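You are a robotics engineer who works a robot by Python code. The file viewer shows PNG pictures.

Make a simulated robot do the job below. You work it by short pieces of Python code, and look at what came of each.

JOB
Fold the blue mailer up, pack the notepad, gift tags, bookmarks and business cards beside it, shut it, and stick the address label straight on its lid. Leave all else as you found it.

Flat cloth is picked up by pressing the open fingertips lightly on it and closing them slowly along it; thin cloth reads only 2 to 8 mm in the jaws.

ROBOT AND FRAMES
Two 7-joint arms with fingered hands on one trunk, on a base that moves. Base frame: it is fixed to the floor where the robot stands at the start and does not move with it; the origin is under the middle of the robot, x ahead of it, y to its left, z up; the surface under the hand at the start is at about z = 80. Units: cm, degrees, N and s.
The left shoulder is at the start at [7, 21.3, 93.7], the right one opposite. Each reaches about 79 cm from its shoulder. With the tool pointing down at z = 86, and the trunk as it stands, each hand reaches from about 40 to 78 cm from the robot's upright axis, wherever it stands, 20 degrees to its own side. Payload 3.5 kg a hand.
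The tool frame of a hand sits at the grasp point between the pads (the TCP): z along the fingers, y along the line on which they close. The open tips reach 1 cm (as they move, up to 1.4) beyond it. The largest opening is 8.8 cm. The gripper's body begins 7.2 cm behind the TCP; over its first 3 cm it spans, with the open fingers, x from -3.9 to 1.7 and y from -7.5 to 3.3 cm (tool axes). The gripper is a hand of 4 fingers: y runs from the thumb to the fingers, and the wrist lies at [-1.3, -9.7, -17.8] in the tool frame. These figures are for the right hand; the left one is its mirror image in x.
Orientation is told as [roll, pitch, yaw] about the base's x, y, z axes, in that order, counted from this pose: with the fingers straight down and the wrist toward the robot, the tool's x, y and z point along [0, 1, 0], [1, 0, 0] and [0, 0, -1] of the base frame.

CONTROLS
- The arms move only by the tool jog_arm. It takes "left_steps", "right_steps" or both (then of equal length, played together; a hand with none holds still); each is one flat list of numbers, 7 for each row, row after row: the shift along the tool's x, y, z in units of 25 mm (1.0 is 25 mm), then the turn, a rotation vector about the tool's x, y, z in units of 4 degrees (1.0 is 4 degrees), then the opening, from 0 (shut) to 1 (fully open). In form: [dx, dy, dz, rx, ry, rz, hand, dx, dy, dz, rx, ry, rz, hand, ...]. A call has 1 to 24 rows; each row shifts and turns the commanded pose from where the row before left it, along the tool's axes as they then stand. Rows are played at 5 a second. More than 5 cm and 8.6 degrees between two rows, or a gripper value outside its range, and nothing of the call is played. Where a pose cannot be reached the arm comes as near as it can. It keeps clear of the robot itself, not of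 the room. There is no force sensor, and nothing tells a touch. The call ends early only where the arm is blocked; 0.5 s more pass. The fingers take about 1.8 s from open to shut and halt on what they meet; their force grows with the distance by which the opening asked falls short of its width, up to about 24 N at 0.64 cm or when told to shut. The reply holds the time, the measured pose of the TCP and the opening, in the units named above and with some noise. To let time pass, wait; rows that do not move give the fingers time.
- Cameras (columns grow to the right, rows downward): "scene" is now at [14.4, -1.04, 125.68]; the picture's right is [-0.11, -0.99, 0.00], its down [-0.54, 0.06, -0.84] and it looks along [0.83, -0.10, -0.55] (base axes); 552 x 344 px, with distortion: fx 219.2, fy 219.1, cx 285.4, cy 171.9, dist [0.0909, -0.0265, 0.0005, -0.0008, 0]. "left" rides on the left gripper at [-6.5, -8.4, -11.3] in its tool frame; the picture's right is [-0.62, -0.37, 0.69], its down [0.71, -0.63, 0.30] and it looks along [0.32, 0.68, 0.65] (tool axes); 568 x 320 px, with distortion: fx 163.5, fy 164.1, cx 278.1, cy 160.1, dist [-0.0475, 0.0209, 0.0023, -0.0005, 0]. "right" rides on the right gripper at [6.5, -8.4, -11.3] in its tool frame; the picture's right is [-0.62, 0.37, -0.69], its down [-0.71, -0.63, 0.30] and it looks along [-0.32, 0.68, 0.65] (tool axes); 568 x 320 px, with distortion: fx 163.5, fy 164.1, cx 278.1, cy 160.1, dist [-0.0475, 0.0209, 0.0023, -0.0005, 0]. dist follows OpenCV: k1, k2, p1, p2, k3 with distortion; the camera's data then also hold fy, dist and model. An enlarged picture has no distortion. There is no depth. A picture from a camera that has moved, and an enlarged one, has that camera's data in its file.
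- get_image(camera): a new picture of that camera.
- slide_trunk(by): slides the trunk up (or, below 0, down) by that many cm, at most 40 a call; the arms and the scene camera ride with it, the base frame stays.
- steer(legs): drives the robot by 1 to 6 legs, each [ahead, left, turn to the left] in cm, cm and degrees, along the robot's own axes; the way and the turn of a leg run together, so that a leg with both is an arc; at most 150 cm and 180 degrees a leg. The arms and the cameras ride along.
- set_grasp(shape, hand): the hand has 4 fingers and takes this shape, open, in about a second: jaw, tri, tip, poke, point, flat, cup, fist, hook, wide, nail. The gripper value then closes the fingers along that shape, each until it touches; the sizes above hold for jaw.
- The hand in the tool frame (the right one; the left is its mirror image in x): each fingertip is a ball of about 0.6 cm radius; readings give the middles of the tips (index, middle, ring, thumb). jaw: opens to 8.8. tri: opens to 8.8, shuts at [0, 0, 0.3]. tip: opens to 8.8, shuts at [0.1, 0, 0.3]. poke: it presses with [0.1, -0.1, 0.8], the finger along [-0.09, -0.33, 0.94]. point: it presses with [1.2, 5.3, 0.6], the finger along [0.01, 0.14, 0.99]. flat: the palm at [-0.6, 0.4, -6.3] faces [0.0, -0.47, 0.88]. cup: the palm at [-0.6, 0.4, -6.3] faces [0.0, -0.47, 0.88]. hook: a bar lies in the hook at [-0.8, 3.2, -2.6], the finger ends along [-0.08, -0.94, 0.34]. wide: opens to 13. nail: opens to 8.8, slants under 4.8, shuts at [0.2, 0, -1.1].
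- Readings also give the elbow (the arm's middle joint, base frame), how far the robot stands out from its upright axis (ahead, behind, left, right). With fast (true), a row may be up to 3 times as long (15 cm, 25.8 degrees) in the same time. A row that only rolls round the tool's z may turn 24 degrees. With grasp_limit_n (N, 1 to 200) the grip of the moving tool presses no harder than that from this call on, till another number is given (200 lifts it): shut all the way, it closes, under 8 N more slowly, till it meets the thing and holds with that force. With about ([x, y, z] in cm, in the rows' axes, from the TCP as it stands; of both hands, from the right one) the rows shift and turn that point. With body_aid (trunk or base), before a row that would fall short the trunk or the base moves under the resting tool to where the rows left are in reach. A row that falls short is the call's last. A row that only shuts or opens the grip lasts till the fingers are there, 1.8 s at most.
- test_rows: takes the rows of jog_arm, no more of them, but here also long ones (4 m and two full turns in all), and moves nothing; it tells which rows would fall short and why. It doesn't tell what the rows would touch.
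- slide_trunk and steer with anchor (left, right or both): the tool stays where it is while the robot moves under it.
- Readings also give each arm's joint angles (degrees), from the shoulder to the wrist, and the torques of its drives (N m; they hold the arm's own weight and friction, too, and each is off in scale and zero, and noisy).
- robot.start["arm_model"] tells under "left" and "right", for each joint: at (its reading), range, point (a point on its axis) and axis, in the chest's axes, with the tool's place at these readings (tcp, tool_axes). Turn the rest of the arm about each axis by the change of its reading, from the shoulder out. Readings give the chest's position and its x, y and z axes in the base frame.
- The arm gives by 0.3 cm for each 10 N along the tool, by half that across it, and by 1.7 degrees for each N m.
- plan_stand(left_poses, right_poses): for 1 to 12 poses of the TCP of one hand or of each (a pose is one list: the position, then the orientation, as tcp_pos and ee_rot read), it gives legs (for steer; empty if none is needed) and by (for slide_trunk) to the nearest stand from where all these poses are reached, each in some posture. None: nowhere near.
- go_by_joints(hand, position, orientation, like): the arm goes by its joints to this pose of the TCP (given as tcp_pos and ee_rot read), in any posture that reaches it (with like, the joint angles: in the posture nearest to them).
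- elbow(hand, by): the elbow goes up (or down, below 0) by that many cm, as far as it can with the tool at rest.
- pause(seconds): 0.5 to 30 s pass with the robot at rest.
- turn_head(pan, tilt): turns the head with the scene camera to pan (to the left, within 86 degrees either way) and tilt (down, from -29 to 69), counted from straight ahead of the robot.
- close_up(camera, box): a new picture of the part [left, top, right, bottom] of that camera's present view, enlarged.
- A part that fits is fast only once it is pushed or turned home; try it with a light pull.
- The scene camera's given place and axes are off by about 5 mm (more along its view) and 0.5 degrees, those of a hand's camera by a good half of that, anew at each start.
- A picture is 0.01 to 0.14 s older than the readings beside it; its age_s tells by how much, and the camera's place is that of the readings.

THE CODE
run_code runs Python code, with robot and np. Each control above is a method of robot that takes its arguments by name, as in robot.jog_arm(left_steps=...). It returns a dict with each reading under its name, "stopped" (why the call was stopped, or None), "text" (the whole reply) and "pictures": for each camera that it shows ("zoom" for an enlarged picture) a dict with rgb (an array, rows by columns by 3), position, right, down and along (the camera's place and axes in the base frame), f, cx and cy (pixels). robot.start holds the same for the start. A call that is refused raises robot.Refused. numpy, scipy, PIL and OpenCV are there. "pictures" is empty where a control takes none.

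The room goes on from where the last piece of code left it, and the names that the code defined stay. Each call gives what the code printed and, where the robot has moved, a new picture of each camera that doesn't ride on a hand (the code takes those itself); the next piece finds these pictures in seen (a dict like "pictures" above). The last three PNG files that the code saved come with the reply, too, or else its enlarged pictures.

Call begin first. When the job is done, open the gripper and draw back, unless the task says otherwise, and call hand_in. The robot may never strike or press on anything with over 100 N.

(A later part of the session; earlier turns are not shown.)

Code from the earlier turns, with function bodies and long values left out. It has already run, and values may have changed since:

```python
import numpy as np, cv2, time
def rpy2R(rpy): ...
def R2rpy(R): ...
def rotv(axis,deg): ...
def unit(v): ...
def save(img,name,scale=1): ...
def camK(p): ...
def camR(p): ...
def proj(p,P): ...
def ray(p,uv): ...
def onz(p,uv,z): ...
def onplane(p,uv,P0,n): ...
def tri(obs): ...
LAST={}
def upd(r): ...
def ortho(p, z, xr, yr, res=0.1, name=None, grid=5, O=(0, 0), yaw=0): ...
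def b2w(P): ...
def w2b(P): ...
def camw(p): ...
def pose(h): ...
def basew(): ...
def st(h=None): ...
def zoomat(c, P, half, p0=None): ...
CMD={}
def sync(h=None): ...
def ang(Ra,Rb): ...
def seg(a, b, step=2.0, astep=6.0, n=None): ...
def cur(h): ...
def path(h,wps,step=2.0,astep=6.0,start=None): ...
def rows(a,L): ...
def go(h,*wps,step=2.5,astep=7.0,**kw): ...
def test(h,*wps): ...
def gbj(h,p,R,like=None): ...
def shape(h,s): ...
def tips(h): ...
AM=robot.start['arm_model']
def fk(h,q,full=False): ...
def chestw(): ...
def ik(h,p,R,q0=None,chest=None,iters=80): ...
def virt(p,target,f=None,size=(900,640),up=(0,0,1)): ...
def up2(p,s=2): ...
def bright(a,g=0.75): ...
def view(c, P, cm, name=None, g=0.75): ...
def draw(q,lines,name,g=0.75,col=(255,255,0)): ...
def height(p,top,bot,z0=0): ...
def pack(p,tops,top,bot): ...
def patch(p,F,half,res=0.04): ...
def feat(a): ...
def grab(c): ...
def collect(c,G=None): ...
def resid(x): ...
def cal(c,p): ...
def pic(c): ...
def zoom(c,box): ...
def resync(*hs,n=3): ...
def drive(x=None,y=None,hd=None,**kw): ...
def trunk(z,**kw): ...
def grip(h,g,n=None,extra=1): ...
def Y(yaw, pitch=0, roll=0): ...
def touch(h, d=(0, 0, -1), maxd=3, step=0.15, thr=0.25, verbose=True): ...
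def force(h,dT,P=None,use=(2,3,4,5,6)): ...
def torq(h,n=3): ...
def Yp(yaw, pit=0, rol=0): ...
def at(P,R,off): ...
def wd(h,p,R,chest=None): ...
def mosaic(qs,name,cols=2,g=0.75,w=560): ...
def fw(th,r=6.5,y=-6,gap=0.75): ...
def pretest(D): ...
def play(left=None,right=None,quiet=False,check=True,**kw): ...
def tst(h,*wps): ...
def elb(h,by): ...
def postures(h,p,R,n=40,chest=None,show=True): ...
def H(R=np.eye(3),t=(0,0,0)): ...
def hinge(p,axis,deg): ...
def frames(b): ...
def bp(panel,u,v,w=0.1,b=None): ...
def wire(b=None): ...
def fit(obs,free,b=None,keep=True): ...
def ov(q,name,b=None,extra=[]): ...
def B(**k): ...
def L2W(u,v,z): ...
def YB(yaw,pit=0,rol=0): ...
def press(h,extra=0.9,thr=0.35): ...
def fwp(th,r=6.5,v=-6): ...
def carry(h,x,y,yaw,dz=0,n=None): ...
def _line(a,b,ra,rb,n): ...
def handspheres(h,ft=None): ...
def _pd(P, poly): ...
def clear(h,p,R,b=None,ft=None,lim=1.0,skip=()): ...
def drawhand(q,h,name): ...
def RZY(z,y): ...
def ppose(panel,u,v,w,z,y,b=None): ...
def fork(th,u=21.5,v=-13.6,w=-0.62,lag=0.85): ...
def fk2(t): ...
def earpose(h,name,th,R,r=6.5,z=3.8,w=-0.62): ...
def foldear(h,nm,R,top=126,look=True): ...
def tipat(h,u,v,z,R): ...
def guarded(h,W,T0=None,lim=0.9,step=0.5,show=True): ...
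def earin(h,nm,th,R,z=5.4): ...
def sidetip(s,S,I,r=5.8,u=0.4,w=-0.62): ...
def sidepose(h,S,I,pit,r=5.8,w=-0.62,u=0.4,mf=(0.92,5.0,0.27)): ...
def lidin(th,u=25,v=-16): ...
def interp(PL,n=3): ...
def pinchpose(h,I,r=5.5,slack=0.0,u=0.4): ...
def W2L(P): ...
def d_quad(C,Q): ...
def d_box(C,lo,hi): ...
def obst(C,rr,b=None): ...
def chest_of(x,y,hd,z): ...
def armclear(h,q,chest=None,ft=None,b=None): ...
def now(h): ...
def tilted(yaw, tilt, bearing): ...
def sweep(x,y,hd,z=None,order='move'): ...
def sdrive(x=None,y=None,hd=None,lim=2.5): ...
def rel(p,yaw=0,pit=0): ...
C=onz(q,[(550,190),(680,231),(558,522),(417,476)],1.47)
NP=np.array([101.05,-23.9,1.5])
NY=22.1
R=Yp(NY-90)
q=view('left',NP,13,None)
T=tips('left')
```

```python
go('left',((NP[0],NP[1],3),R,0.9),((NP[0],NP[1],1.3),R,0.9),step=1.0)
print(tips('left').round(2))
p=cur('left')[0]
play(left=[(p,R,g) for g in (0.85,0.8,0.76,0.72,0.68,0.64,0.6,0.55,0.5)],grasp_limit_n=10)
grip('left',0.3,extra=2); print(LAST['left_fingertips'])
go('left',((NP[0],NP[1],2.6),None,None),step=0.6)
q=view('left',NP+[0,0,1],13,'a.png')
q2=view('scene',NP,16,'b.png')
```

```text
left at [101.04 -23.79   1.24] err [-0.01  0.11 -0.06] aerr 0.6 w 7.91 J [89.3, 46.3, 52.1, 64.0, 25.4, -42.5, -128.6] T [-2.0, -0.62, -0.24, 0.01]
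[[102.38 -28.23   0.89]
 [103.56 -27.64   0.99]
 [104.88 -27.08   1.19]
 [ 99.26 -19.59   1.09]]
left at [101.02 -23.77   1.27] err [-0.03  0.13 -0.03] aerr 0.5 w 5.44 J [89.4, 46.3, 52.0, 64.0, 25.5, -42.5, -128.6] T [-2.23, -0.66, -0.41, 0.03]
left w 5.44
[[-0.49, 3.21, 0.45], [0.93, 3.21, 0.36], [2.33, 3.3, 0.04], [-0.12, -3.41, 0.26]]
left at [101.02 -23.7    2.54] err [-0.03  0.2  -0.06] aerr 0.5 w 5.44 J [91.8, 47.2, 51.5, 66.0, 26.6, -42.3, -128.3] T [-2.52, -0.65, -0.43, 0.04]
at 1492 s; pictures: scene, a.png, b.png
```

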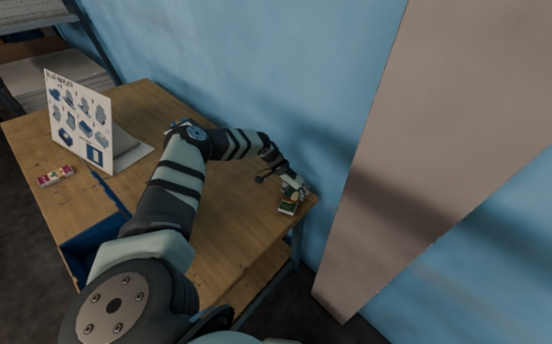

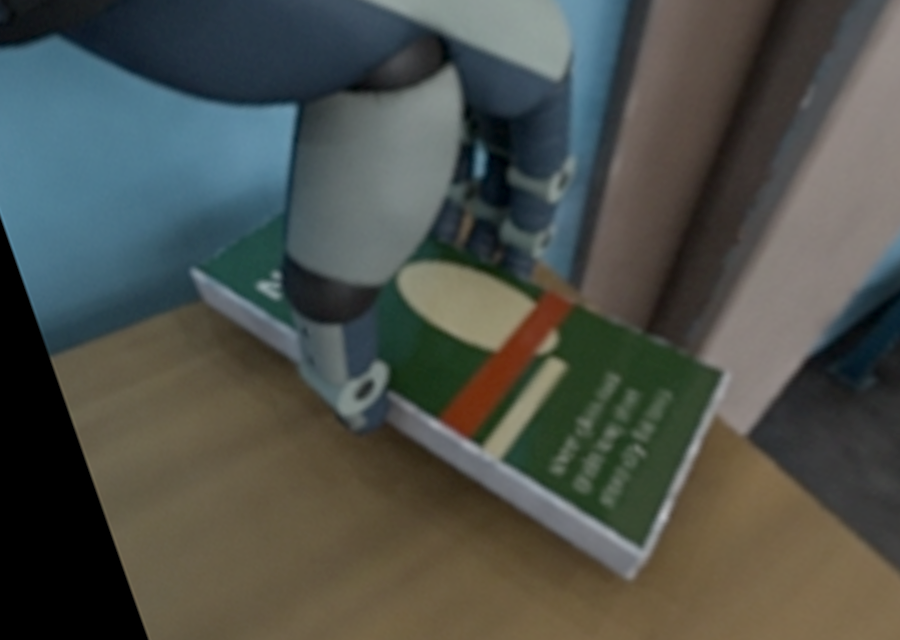

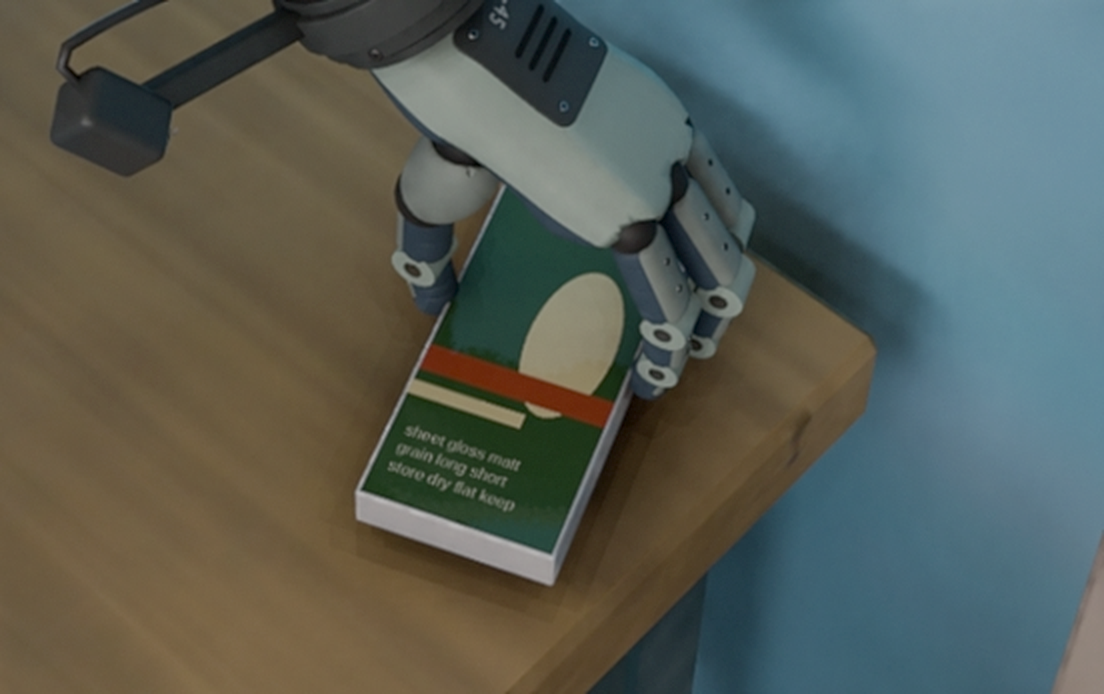

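```python
go('left',((96,-21,6),None,None),((90,-22,16),Yp(-45),None),((87,-26,27),Yp(0),None),step=2,astep=6)
now('left')
trunk(46)
print(LAST['left_grip_width'],pose('left')[0])
sdrive(x=6,y=-62)
st('left')
```

```text
left at [ 87.01 -26.09  27.13] err [ 0.01 -0.09  0.13] aerr 0.4 w 5.44 J [140.4, 82.2, 70.9, 138.3, 81.0, 0.1, -41.3] T [-2.56, -0.77, 0.43, 0.06]
left arm/hand clearance {'box': 6.7} {}
5.44 [ 86.95 -25.95  34.04]
sweep {}
base [  5.85 -61.26   8.4 ] None
left [ 40.17 -25.95  34.04] [ 0.1  0.2 -0. ] jaw w 5.33 J [138.7, 82.3, 72.8, 138.3, 81.3, 0.0, -41.3] elb [ 10. -10.  51.]
t 1505.0 base [  5.85 -61.26   8.4 ] chest [  6.3 -61.5  46.1] stopped None
at 1505 s; pictures: scene
```

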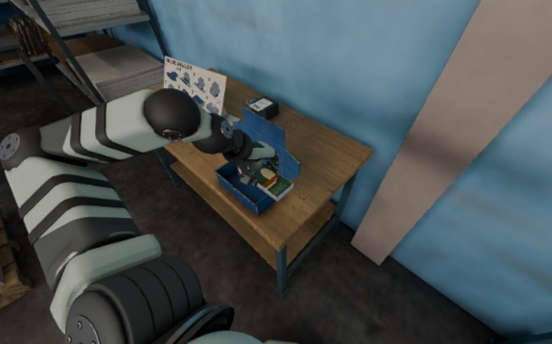

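```python
sdrive(x=3,y=-24)
sdrive(hd=0)
trunk(38)
upd(robot.turn_head(pan=22,tilt=52))
st()
q=view('scene',(52,-3.6,10),24,None); ov(q,'a.png')
q2=view('left',pose('left')[0],13,'b.png')
```

```text
sweep {}
base [  3.18 -23.73   8.4 ] None
sweep {}
base [  3.26 -24.05   0.  ] None
left [42.1   6.3  26.04] [ 0.2  0.3 -8.6] jaw w 5.38 J [139.1, 82.2, 72.5, 138.3, 81.3, 0.0, -41.3] elb [15. 26. 43.]
right [ 41.76 -56.35  19.4 ] [-0.4 -0.1  9.5] jaw w 4.32 J [77.7, 91.3, 118.2, 137.6, 70.9, 10.5, -54.2] elb [ 12. -74.  39.]
t 1516.5 base [  3.25 -24.06   0.  ] chest [  3.4 -23.9  38. ] stopped None
at 1517 s; pictures: scene, a.png, b.png
```

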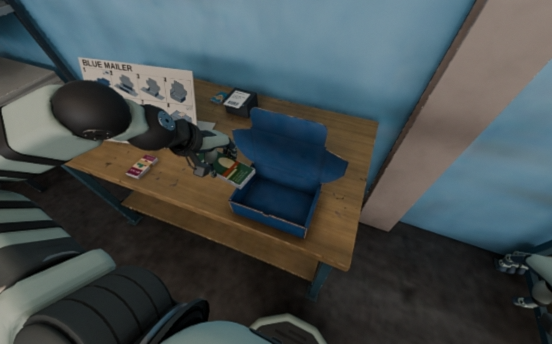

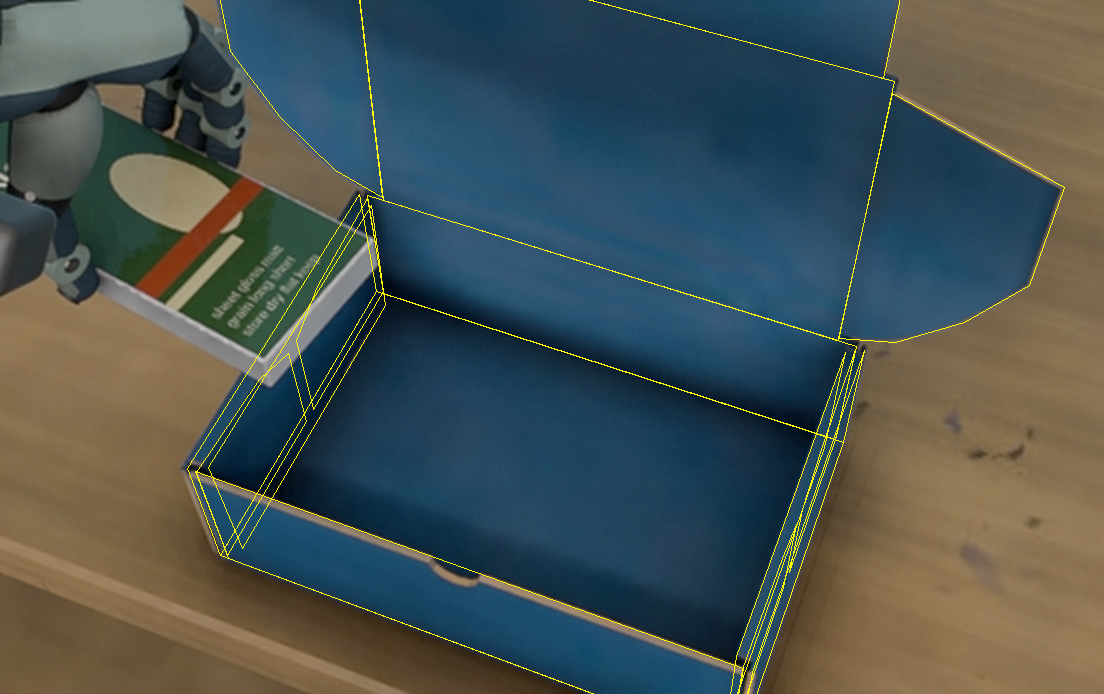

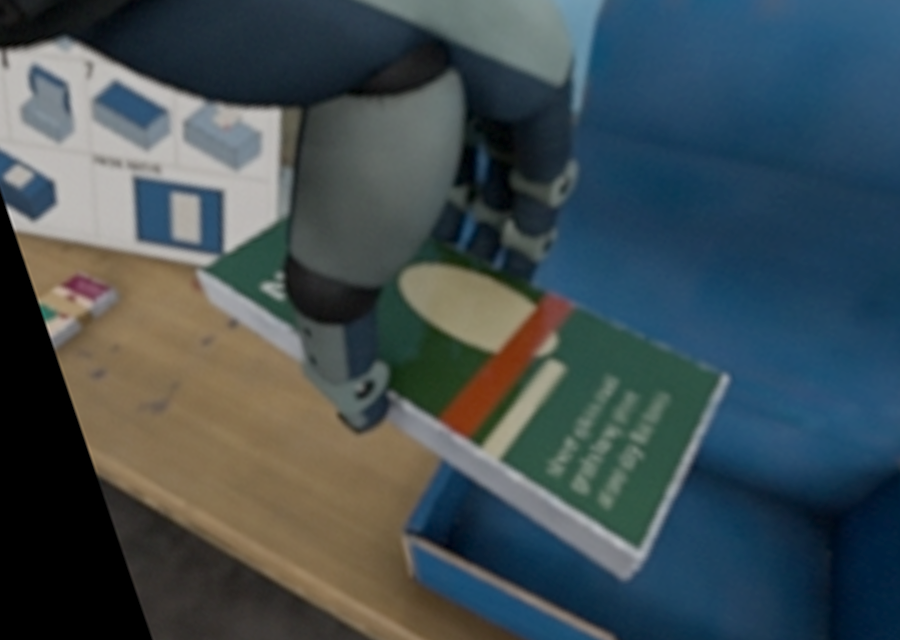

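```python
R=YB(0); P=L2W(0.6,0,1.55)
FTo=[[-0.5,4.2,0.25],[0.9,4.2,0.25],[2.3,4.2,0.05],[0,-4.2,0.2]]
for z in (1.55,4,8,14): print(z,clear('left',L2W(0.6,0,z),R,ft=FTo,lim=2.5))
go('left',(L2W(-1.5,0,20),R,None),(L2W(0.6,0,12),R,None))
go('left',(L2W(0.6,0,3.0),R,None),step=1.5)
q=view('left',pose('left')[0],14,None); ov(q,'a.png')
print(torq('left'))
```

```text
1.55 {'base:middle': 0.5, 'base:thumb': 0.5, 'base:ring': 0.7, 'base:index': 0.5, 'table:middle': 0.7, 'table:thumb': 0.7, 'table:ring': 0.9, 'table:index': 0.7}
4 {}
8 {}
14 {}
left at [50.88 -3.88 12.12] err [ 0.13 -0.25  0.12] aerr 0.4 w 5.34 J [111.3, 47.9, 58.1, 124.5, 57.9, 32.9, -18.9] T [-1.27, -0.33, 0.46, 0.0]
left at [50.98 -3.59  3.11] err [0.23 0.05 0.11] aerr 0.4 w 5.34 J [98.8, 46.3, 52.8, 117.3, 41.6, 42.1, -30.2] T [-0.14, -0.58, 0.54, -0.04]
[12.38 -0.5   5.61 -0.46 -0.47  0.43  0.02]
at 1523 s; pictures: scene, a.png
```

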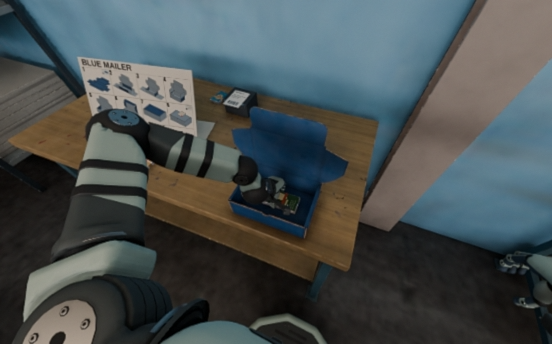

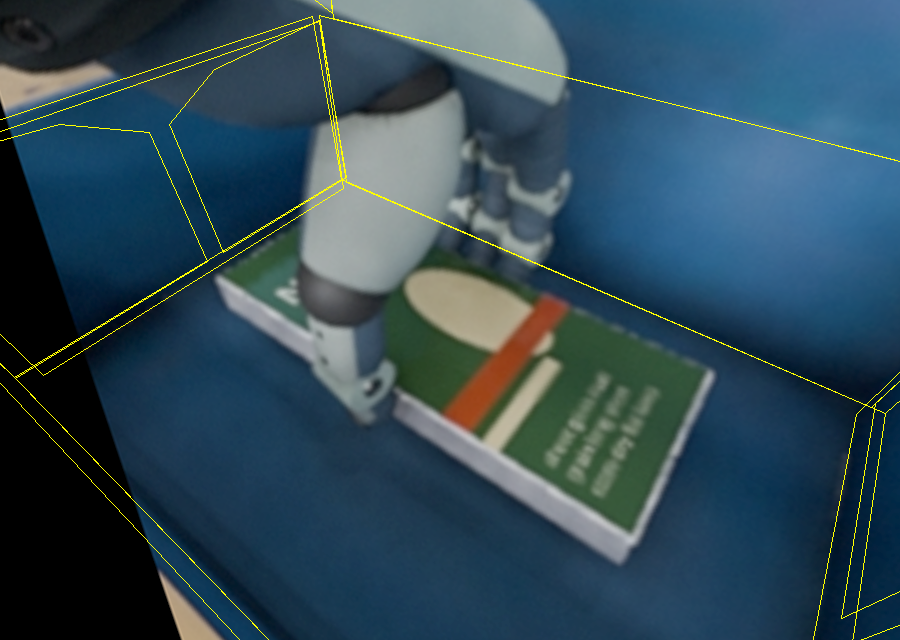

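```python
go('left',(L2W(0.6,0,1.45),R,None),step=0.5)
print(torq('left'))
p=cur('left')[0]
play(left=[(p,R,g) for g in (0.62,0.68,0.74,0.8,0.82,0.82)])
go('left',(L2W(0.6,0,5),R,None),step=1.0)
go('left',(L2W(0.6,0,13),R,None),(L2W(-3,2,20),R,None))
q=view('left',L2W(0,0,2),15,None); ov(q,'a.png')
upd(robot.turn_head(pan=50,tilt=45))
```

```text
left at [50.84 -3.47  1.7 ] err [0.09 0.17 0.25] aerr 0.4 w 5.33 J [96.5, 45.7, 51.5, 115.6, 37.8, 43.2, -32.6] T [-0.48, -0.31, 0.1, -0.05]
[10.91 -0.37  4.41 -0.4  -0.17  0.25 -0.05]
left at [50.9  -3.38  1.49] err [0.15 0.26 0.04] aerr 0.4 w 7.25 J [96.3, 45.7, 51.4, 115.5, 37.5, 43.3, -32.8] T [-0.2, -0.44, 0.38, 0.02]
left at [50.69 -3.59  5.03] err [-0.06  0.05  0.03] aerr 0.3 w 7.25 J [102.2, 46.7, 52.9, 119.6, 45.1, 40.6, -27.1] T [-0.69, -0.29, 0.29, 0.07]
left at [47.1  -1.74 20.03] err [-0.01 -0.04  0.03] aerr 0.5 w 7.25 J [126.8, 55.2, 61.8, 135.8, 70.0, 20.6, -12.1] T [-2.49, -0.11, 0.35, -0.03]
at 1532 s; pictures: scene, a.png
```

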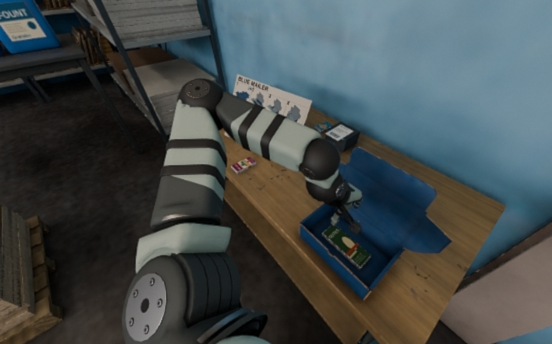

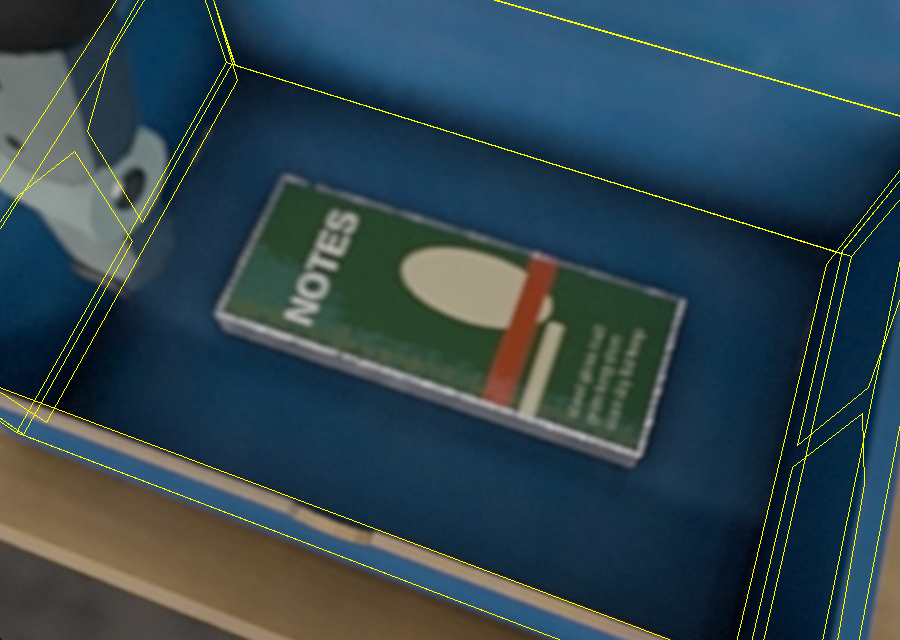

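```python
print(W2L(onz(q,[(286,176),(686,301),(639,452),(217,314)],1.67).mean(0)))
go('left',((42,8,22),Yp(-10),None))
sdrive(x=4,y=6)
upd(robot.turn_head(pan=45,tilt=48))
go('left',((44,50,14),Yp(-60),0.85),((46,50.2,9),Yp(-90),0.85))
now('left')
q=view('left',(46,50.2,1),11,'a.png')
```

```text
[0.62 0.16 1.67]
left at [41.91  7.94 22.04] err [-0.09 -0.06  0.04] aerr 0.2 w 7.25 J [139.1, 89.6, 63.4, 137.9, 75.9, 6.5, -51.2] T [-2.02, -0.59, 0.15, 0.03]
sweep {}
base [ 3.87  5.84 -0.6 ] None
left at [46.19 50.1   8.94] err [ 0.19 -0.1  -0.06] aerr 0.3 w 7.42 J [116.5, 63.8, 32.2, 69.6, 53.8, -58.6, -168.6] T [-2.38, -0.1, -0.38, -0.03]
left arm/hand clearance {} {}
at 1541 s; pictures: scene, a.png
```

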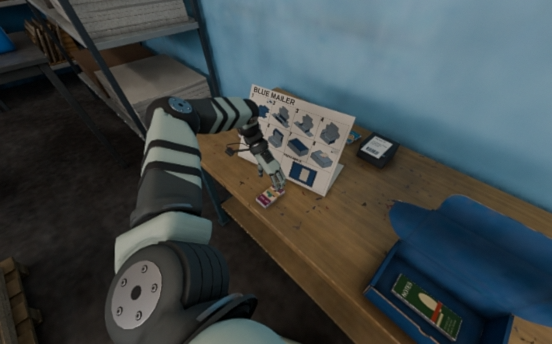

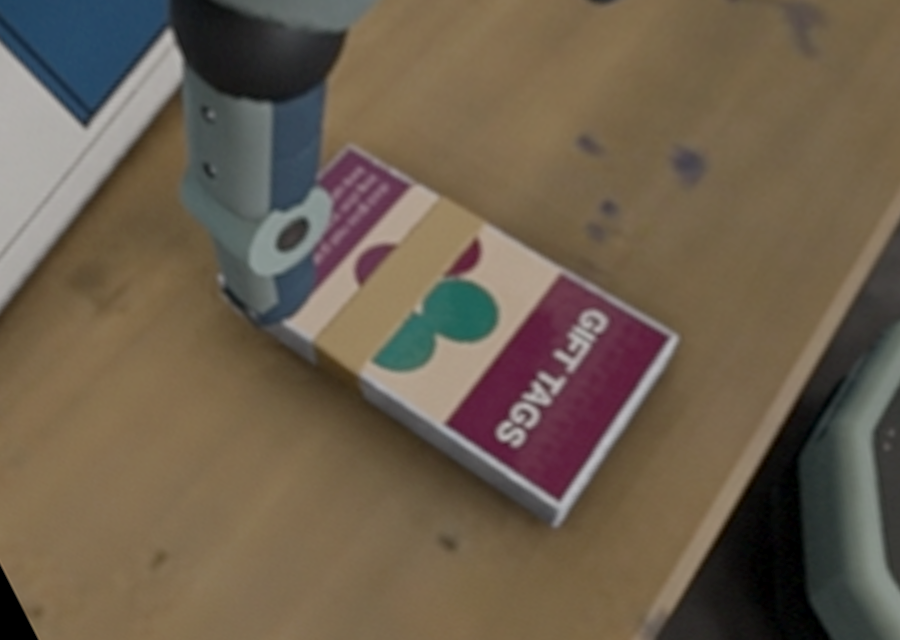

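```python
C=onz(q,[(218,277),(350,146),(679,336),(560,503)],1.5); c=C.mean(0); d=C[0]+C[1]-C[2]-C[3]; yw=np.degrees(np.arctan2(d[1],d[0])); print(C,c,yw,np.linalg.norm(C-np.roll(C,1,0),axis=1))
def pick(h,c,R,z=1.3,g0=0.82,n=10):
    go(h,((c[0],c[1],z+3),R,g0),step=1.5,quiet=True)
    e=pose(h)[0]-CMD[h][0]
    go(h,((c[0],c[1],z),R,g0),step=0.75)
    print(tips(h).round(2))
    p=cur(h)[0]
    play(**{h:[(p,R,g) for g in np.arange(g0-0.04,0.44,-0.04)]},grasp_limit_n=n,quiet=True)
    grip(h,0.25,extra=2); print(LAST[h+'_fingertips'])
    go(h,((c[0],c[1],z+1.5),None,None),step=0.6)
assert np.linalg.norm(c[:2]-[46,50.2])<1.5
pick('left',c,Yp(yw-90))
q=view('left',pose('left')[0],11,'a.png')
```

```text
[[51.11 52.83  1.5 ]
 [51.13 47.74  1.5 ]
 [41.24 47.56  1.5 ]
 [41.29 52.62  1.5 ]] [46.19 50.19  1.5 ] 1.1310543650007836 [9.83 5.08 9.89 5.06]
left at [46.16 50.03  1.39] err [-0.03 -0.15  0.09] aerr 0.2 w 7.25 J [101.7, 61.7, 31.8, 66.4, 31.4, -58.1, -157.0] T [-2.91, -0.31, -0.52, -0.03]
[[45.77 45.86  1.16]
 [47.14 45.77  1.04]
 [48.58 45.77  1.36]
 [46.08 54.35  1.03]]
left w 4.77
[[-0.5, 3.14, 0.35], [0.84, 3.2, 0.29], [2.31, 3.03, 0.03], [-0.13, -2.72, 0.38]]
left at [46.15 50.02  2.86] err [-0.04 -0.17  0.06] aerr 0.2 w 4.77 J [106.3, 61.6, 26.8, 68.4, 28.8, -58.6, -154.3] T [-3.12, -0.17, -0.57, 0.04]
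at 1548 s; pictures: scene, a.png
```

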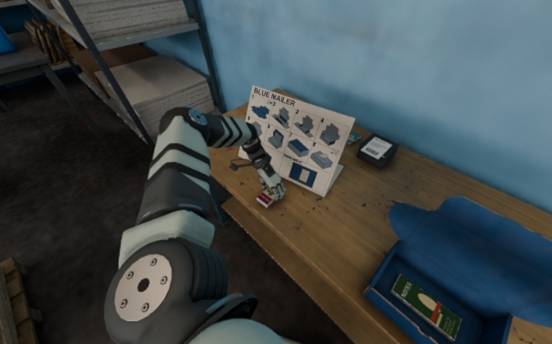

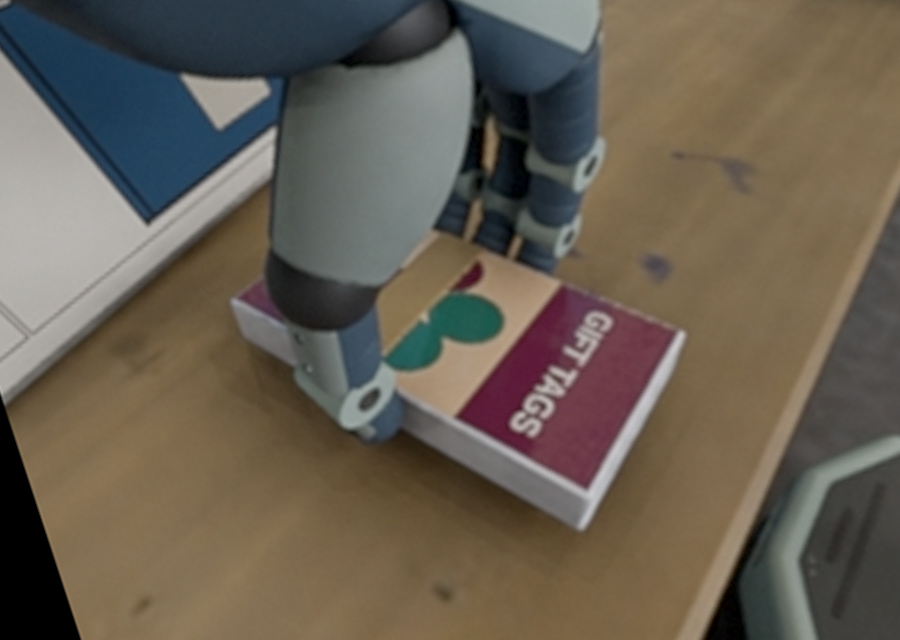

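```python
def place(h,u,v,z,R,g1=0.8,name='a.png'):
    go(h,(L2W(u-1.5,v,17),R,None),(L2W(u,v,z+6),R,None),quiet=True)
    go(h,(L2W(u,v,z+1.2),R,None),step=1.5,quiet=True)
    e=pose(h)[0]-CMD[h][0]; e[2]=0
    T0=torq(h)
    go(h,(L2W(u,v,z)-e*0.7,R,None),step=0.4); print('dT',(torq(h)-T0).round(2))
    p=cur(h)[0]; g=LAST[h+'_grip_width']/8.8
    play(**{h:[(p,R,x) for x in list(np.arange(g,g1,0.05))+[g1,g1]]},quiet=True)
    go(h,(p+[0,0,3],R,None),step=1.0,quiet=True)
    go(h,(L2W(u,v,13),R,None),(L2W(u-3.5,v+2,20),R,None))
    q=view(h,L2W(0,0,3),15,None); ov(q,name); return q
go('left',((45,50,10),None,None),((44,40,17),Yp(-50),None),((44,18,18),Yp(-10),None))
print(tst('left',(L2W(-1,0,17),YB(0)),(L2W(0.5,0,3),YB(0))))
q=place('left',0.45,0,2.95,YB(0))
```

```text
left at [43.94 17.9  17.96] err [-0.06 -0.1  -0.04] aerr 0.4 w 4.73 J [138.1, 25.5, 46.3, 143.3, 50.5, 24.4, 6.8] T [-2.76, 0.02, 0.49, -0.01]
(True, 'every row is in reach (of 15)')
left at [50.55 -3.74  2.93] err [-0.01 -0.16 -0.02] aerr 0.0 w 4.73 J [94.9, -17.0, 58.2, 83.5, 66.3, 27.9, 14.9] T [-1.76, 0.27, 0.4, 0.07]
dT [-0.01 -0.63  0.26  0.36 -0.07 -0.03  0.01]
left at [47.09 -1.9  20.02] err [ 0.02 -0.2   0.02] aerr 0.1 w 6.99 J [127.6, -11.1, 68.9, 106.3, 70.4, 5.0, 27.9] T [-3.04, 0.44, 0.51, -0.02]
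at 1568 s; pictures: scene, a.png
```

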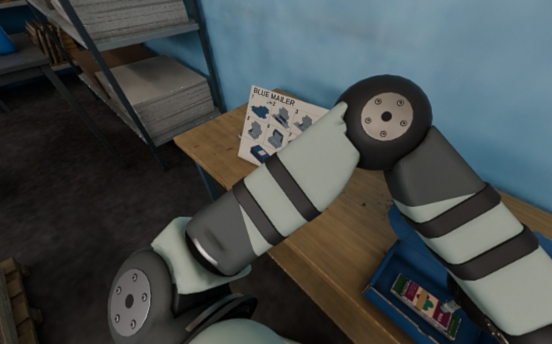

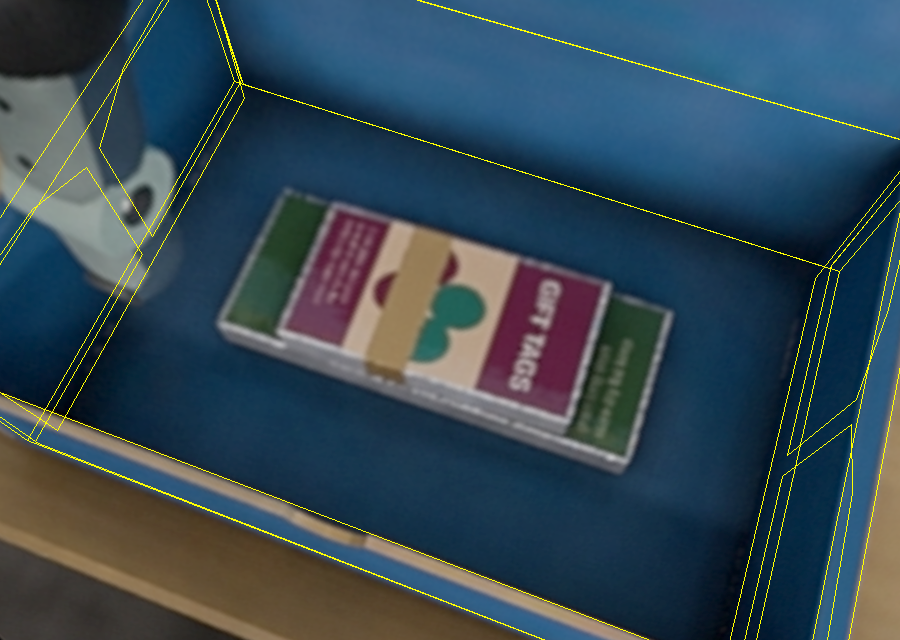

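```python
go('left',((42,15,22),Yp(-10),None),((43,38,20),Yp(-25),None))
sdrive(x=4,y=58)
sdrive(x=12,y=58)
upd(robot.turn_head(pan=28,tilt=45))
st()
q=view('scene',(62,84,3),22,'a.png')
```

```text
Traceback (most recent call last):
  File "code132", line 1, in <module>
    go('left',((42,15,22),Yp(-10),None),((43,38,20),Yp(-25),None))
    ~~^^^^^^^^^^^^^^^^^^^^^^^^^^^^^^^^^^^^^^^^^^^^^^^^^^^^^^^^^^^^
RuntimeError: NOT MOVED: left hand would fall short: row 8, 9, 10, 11, 12, 13, 14, 15, 16, 17, 18 (row 8: joint 4 at its end (1 is at the shoulder); short by 0.7 cm and 0.0 degrees; another posture of the arm reaches the last pose; with body_aid the robot looks for a place from which the rows are in reach) (of 18)
at 1568 s; pictures: scene
```

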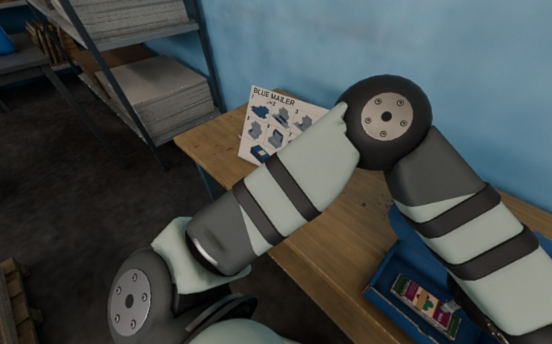

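```python
go('left',((46,15,19),Yp(-10),None),((46,38,19),Yp(-25),None))
sdrive(x=3,y=58)
sdrive(x=10,y=58)
upd(robot.turn_head(pan=28,tilt=45))
st()
q=view('scene',(62,84,3),22,'a.png')
```

```text
left at [45.99 37.94 18.97] err [-0.01 -0.06 -0.03] aerr 0.2 w 6.99 J [143.1, 88.7, 47.9, 126.7, 62.3, 1.6, -75.4] T [-1.1, -0.95, 0.15, 0.05]
sweep {}
base [ 3.2  58.09 -0.7 ] None
sweep {}
base [10.11 57.5  -0.9 ] None
left [52.14 89.56 19.03] [ -0.2   0.  -25.2] jaw w 6.99 J [143.2, 88.8, 48.0, 126.8, 62.4, 1.6, -75.4] elb [ 21. 109.  39.]
right [48.45 24.9  19.48] [-0.3  0.   8.8] jaw w 4.32 J [77.2, 91.4, 118.2, 137.5, 70.5, 10.8, -54.4] elb [18.  7. 39.]
t 1581.3 base [10.1  57.49 -0.9 ] chest [10.3 57.8 38.1] stopped None
at 1581 s; pictures: scene, a.png
```

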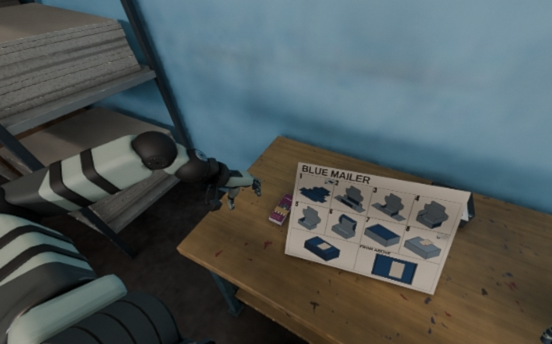

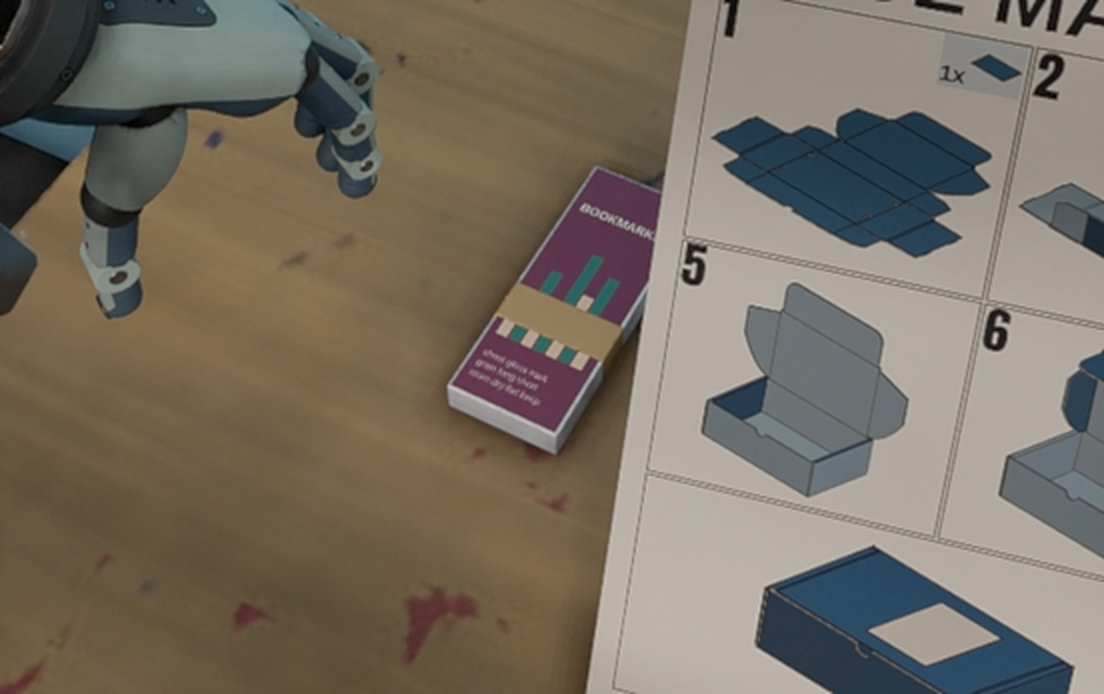

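```python
C=onz(q,[(596,167),(555,435),(447,386)],1.5); print(C)
qb=up2(zoom('scene',[280,160,480,290])); save(bright(qb['rgb']),'b.png')
R=Yp(-90.4)
go('left',((60,93,15),Yp(-60),0.8),((65,91,9),R,0.8))
now('left')
q=view('left',(65.9,83,1),13,'a.png')
```

```text
[[72.33 87.3   1.5 ]
 [59.46 82.47  1.5 ]
 [59.45 87.38  1.5 ]]
left at [64.91 91.13  9.09] err [-0.09  0.13  0.09] aerr 0.4 w 6.99 J [104.0, 40.6, 34.1, 55.8, 23.1, -65.1, -134.2] T [-3.59, -0.36, -0.29, -0.02]
left arm/hand clearance {} {}
at 1584 s; pictures: scene, b.png, a.png
```

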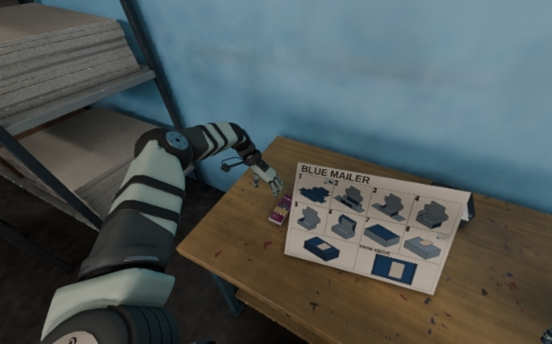

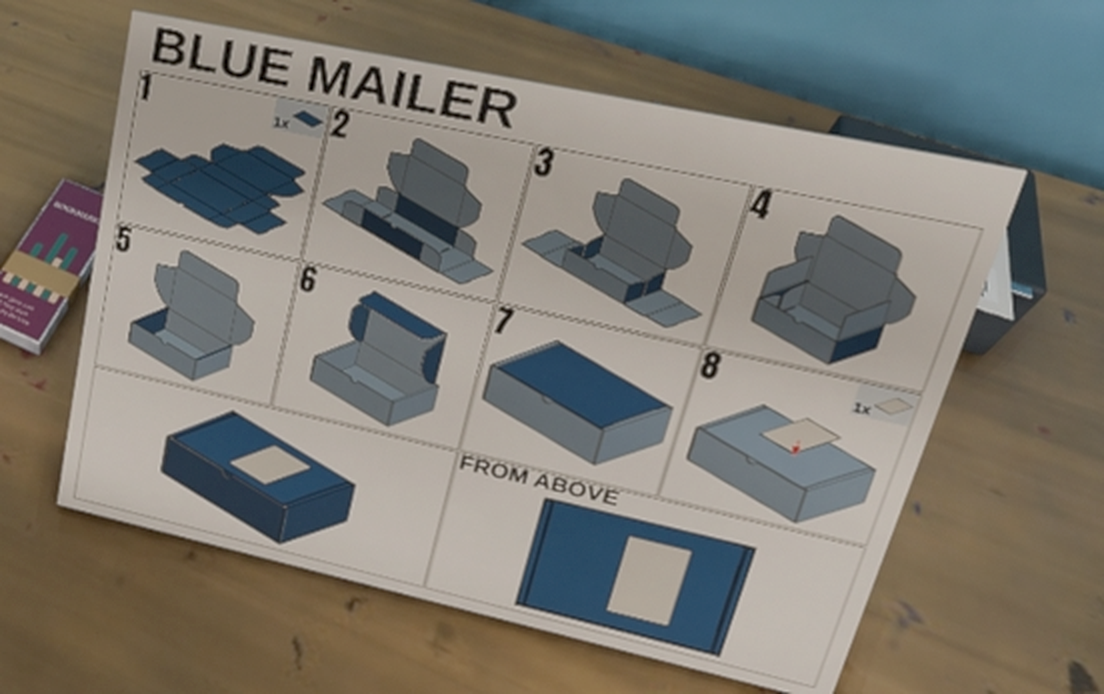

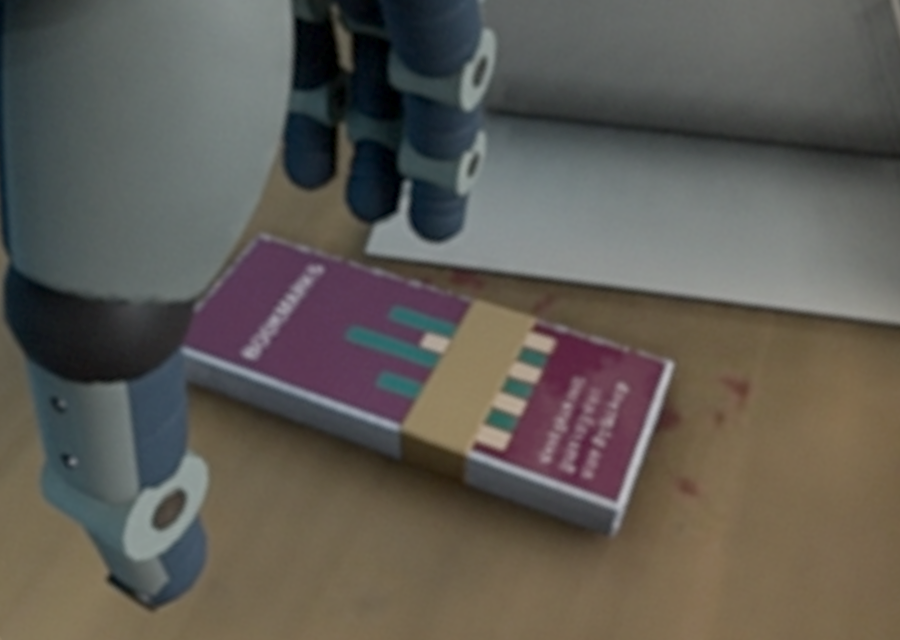

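```python
C=onz(q,[(263,235),(673,362),(617,505)],1.5); print(C); c=(C[0]+C[2])/2; d=C[0]-C[1]; yw=np.degrees(np.arctan2(d[1],d[0])); print(c,yw)
print(onz(q,[(366,254),(900,323),(490,114),(900,155)],0.1))
assert np.linalg.norm(c[:2]-[65.9,84.9])<0.6
R=Yp(yw-90)
go('left',((c[0],c[1]+1.5,6),R,0.76),((c[0],c[1],5),R,0.76),step=1.5); now('left')
pick('left',c,R,z=1.4,g0=0.76)
q=view('left',pose('left')[0],12,'a.png')
```

```text
[[72.43 82.42  1.5 ]
 [59.57 82.47  1.5 ]
 [59.71 87.38  1.5 ]]
[66.07 84.9   1.5 ] -0.2624552982721649
[[69.9  80.61  0.1 ]
 [53.73 76.97  0.1 ]
 [69.11 71.69  0.1 ]
 [54.47 68.19  0.1 ]]
left at [66.08 84.92  5.09] err [0.01 0.02 0.09] aerr 0.6 w 6.78 J [97.3, 36.0, 39.9, 57.0, 20.0, -57.1, -128.7] T [-3.27, -0.57, -0.24, 0.03]
left arm/hand clearance {'board': 9.8} {'table': 4.1}
left at [65.86 85.1   1.4 ] err [-0.21  0.21  0.  ] aerr 0.5 w 6.78 J [91.1, 34.4, 40.6, 52.1, 16.3, -57.1, -128.5] T [-3.05, -0.41, -0.2, 0.07]
[[65.35 81.07  1.06]
 [66.66 81.14  0.96]
 [68.15 81.15  1.38]
 [65.83 89.18  1.12]]
left w 4.62
[[-0.45, 3.08, 0.33], [0.85, 3.09, 0.28], [2.32, 3.05, -0.03], [0.06, -2.77, 0.19]]
left at [65.84 84.96  3.03] err [-0.23  0.07  0.13] aerr 0.6 w 4.62 J [94.0, 35.3, 39.9, 54.9, 17.3, -56.7, -128.1] T [-3.46, -0.59, -0.45, 0.04]
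at 1591 s; pictures: scene, a.png
```

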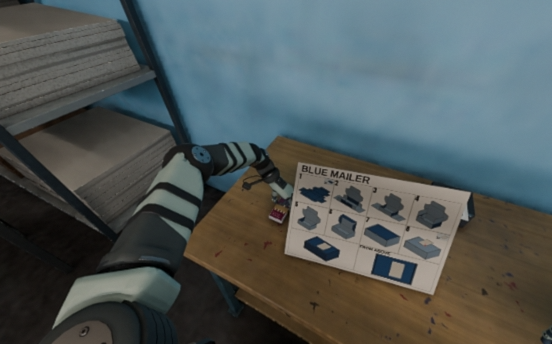

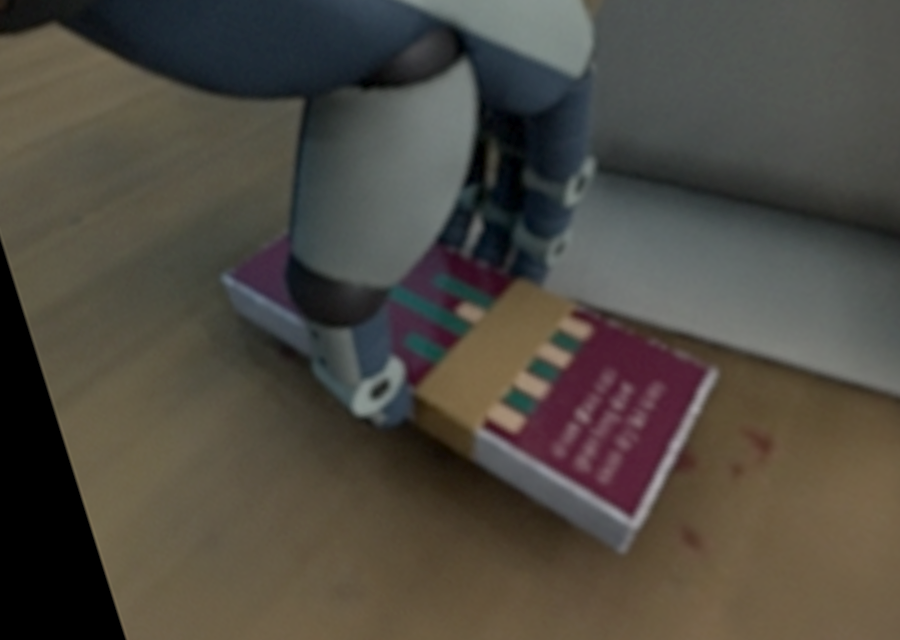

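```python
go('left',((65,91,6),None,None),((58,92,14),Yp(-60),None),((52,90,19),Yp(-25),None),step=2,astep=6)
sdrive(x=3,y=57.5)
sdrive(x=3,y=-14)
upd(robot.turn_head(pan=15,tilt=52))
print(LAST['left_grip_width'])
q=place('left',0.45,0,4.5,YB(0))
```

```text
left at [51.91 90.07 18.95] err [-0.09  0.07 -0.05] aerr 0.3 w 4.55 J [142.6, 90.1, 49.3, 126.8, 63.3, 1.9, -76.2] T [-1.51, -1.04, 0.04, 0.04]
sweep {}
base [ 3.16 58.   -0.9 ] None
sweep {}
base [  2.6  -14.35  -0.4 ] None
4.48
left at [50.65 -3.54  4.7 ] err [0.17 0.1  0.2 ] aerr 0.3 w 4.54 J [106.6, 19.1, 46.3, 115.7, 50.5, 38.2, 2.1] T [-0.95, -0.04, 0.58, -0.01]
dT [-0.03 -0.18 -0.05  0.    0.   -0.02 -0.  ]
left at [47.1  -1.64 19.94] err [ 0.04  0.07 -0.06] aerr 0.3 w 7.01 J [132.1, 28.5, 56.3, 133.9, 64.4, 17.7, 11.4] T [-2.88, 0.1, 0.34, -0.01]
at 1620 s; pictures: scene, a.png
```

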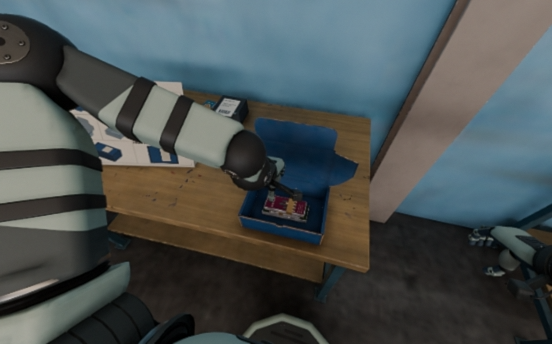

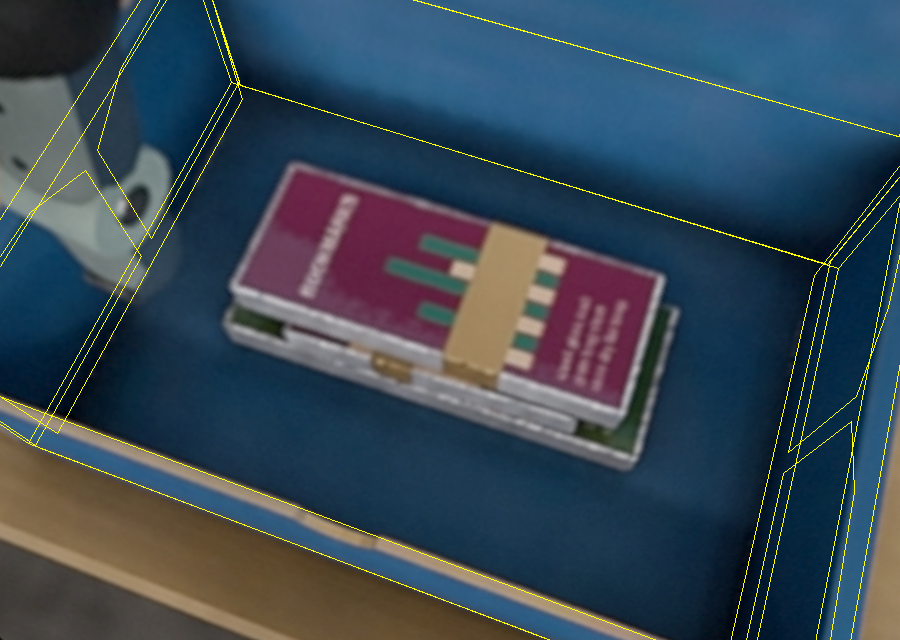

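```python
import itertools,time
BC=np.array([96.0,48.1,1.3])
def swivels(h,p,R,ch,n=14):
    return postures(h,p,R,n=n,chest=ch,show=False)
def wdc(h,p,R,ch):
    sg=1 if h=='left' else -1
    return np.linalg.norm(p+R@np.array([1.3*sg,-9.7,-17.8])-(ch[0]+ch[1]@np.array([6.81,21.3*sg,0])))
m=AM['right']; P_=np.array(m['point']); print(P_.round(2),np.array(m['range']))
_,_,pts,_=fk('right',LAST['right_joint angles'],True); print(np.linalg.norm(pts[1]-pts[3]),np.linalg.norm(pts[3]-pts[5]))
FTo=[[0.5,3.9,0.25],[-0.9,3.9,0.25],[-2.3,3.9,0.05],[0,-3.9,0.2]]
for h,yw,t in [('right',83,0),('right',83,10),('right',83,15),('right',83,20),('right',83,30),('right',70,10),('right',-7,0),('left',83,10)]:
    R=tilted(yw,t,yw-90); sg=1 if h=='left' else -1
    S=handspheres(h,np.array(FTo)*[-sg,1,1]); C=np.array([BC+R@c for c,r,n in S]); rr=np.array([r for c,r,n in S])
    print(h,yw,t,'wrist',(BC+R@[1.3*sg,-9.7,-17.8]).round(1),{k:round(float(v.min()),1) for k,v in obst(C,rr).items() if v.min()<8})
```

```text
[[  6.81 -14.55   0.03]
 [  6.81 -21.29   0.03]
 [  8.12 -26.04   7.39]
 [ 13.3  -35.31  25.34]
 [ 28.07 -18.55  25.89]
 [ 34.41 -19.37  22.51]
 [ 37.74 -19.37  18.13]] [[ -66.  170.]
 [ -23.  147.]
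 [-147.  147.]
 [   2.  144.]
 [ -84.   84.]
 [-115.  115.]
 [-172.  172.]]
29.65286798853812 25.653935692227254
right 83 0 wrist [96.1 38.3 19.1] {'disp': 2.9, 'label': 4.4, 'table': 0.4}
right 83 10 wrist [93.  38.7 19.1] {'disp': 3.0, 'label': 3.2, 'table': 0.3}
right 83 15 wrist [91.5 38.9 18.8] {'disp': 2.8, 'label': 2.6, 'table': 0.3}
right 83 20 wrist [90.  39.1 18.5] {'disp': 2.7, 'label': 2.0, 'table': 0.3}
right 83 30 wrist [87.1 39.4 17.4] {'disp': 2.8, 'label': 1.7, 'table': 0.2}
right 70 10 wrist [91.  39.6 19.1] {'disp': 3.4, 'label': 4.8, 'table': 0.3}
right -7 0 wrist [86.2 48.  19.1] {'disp': 4.4, 'table': 0.4}
left 83 10 wrist [90.5 39.  18.6] {'disp': 2.9, 'label': 4.6, 'table': 0.2}
at 1620 s; pictures: none, as the robot has not moved
```

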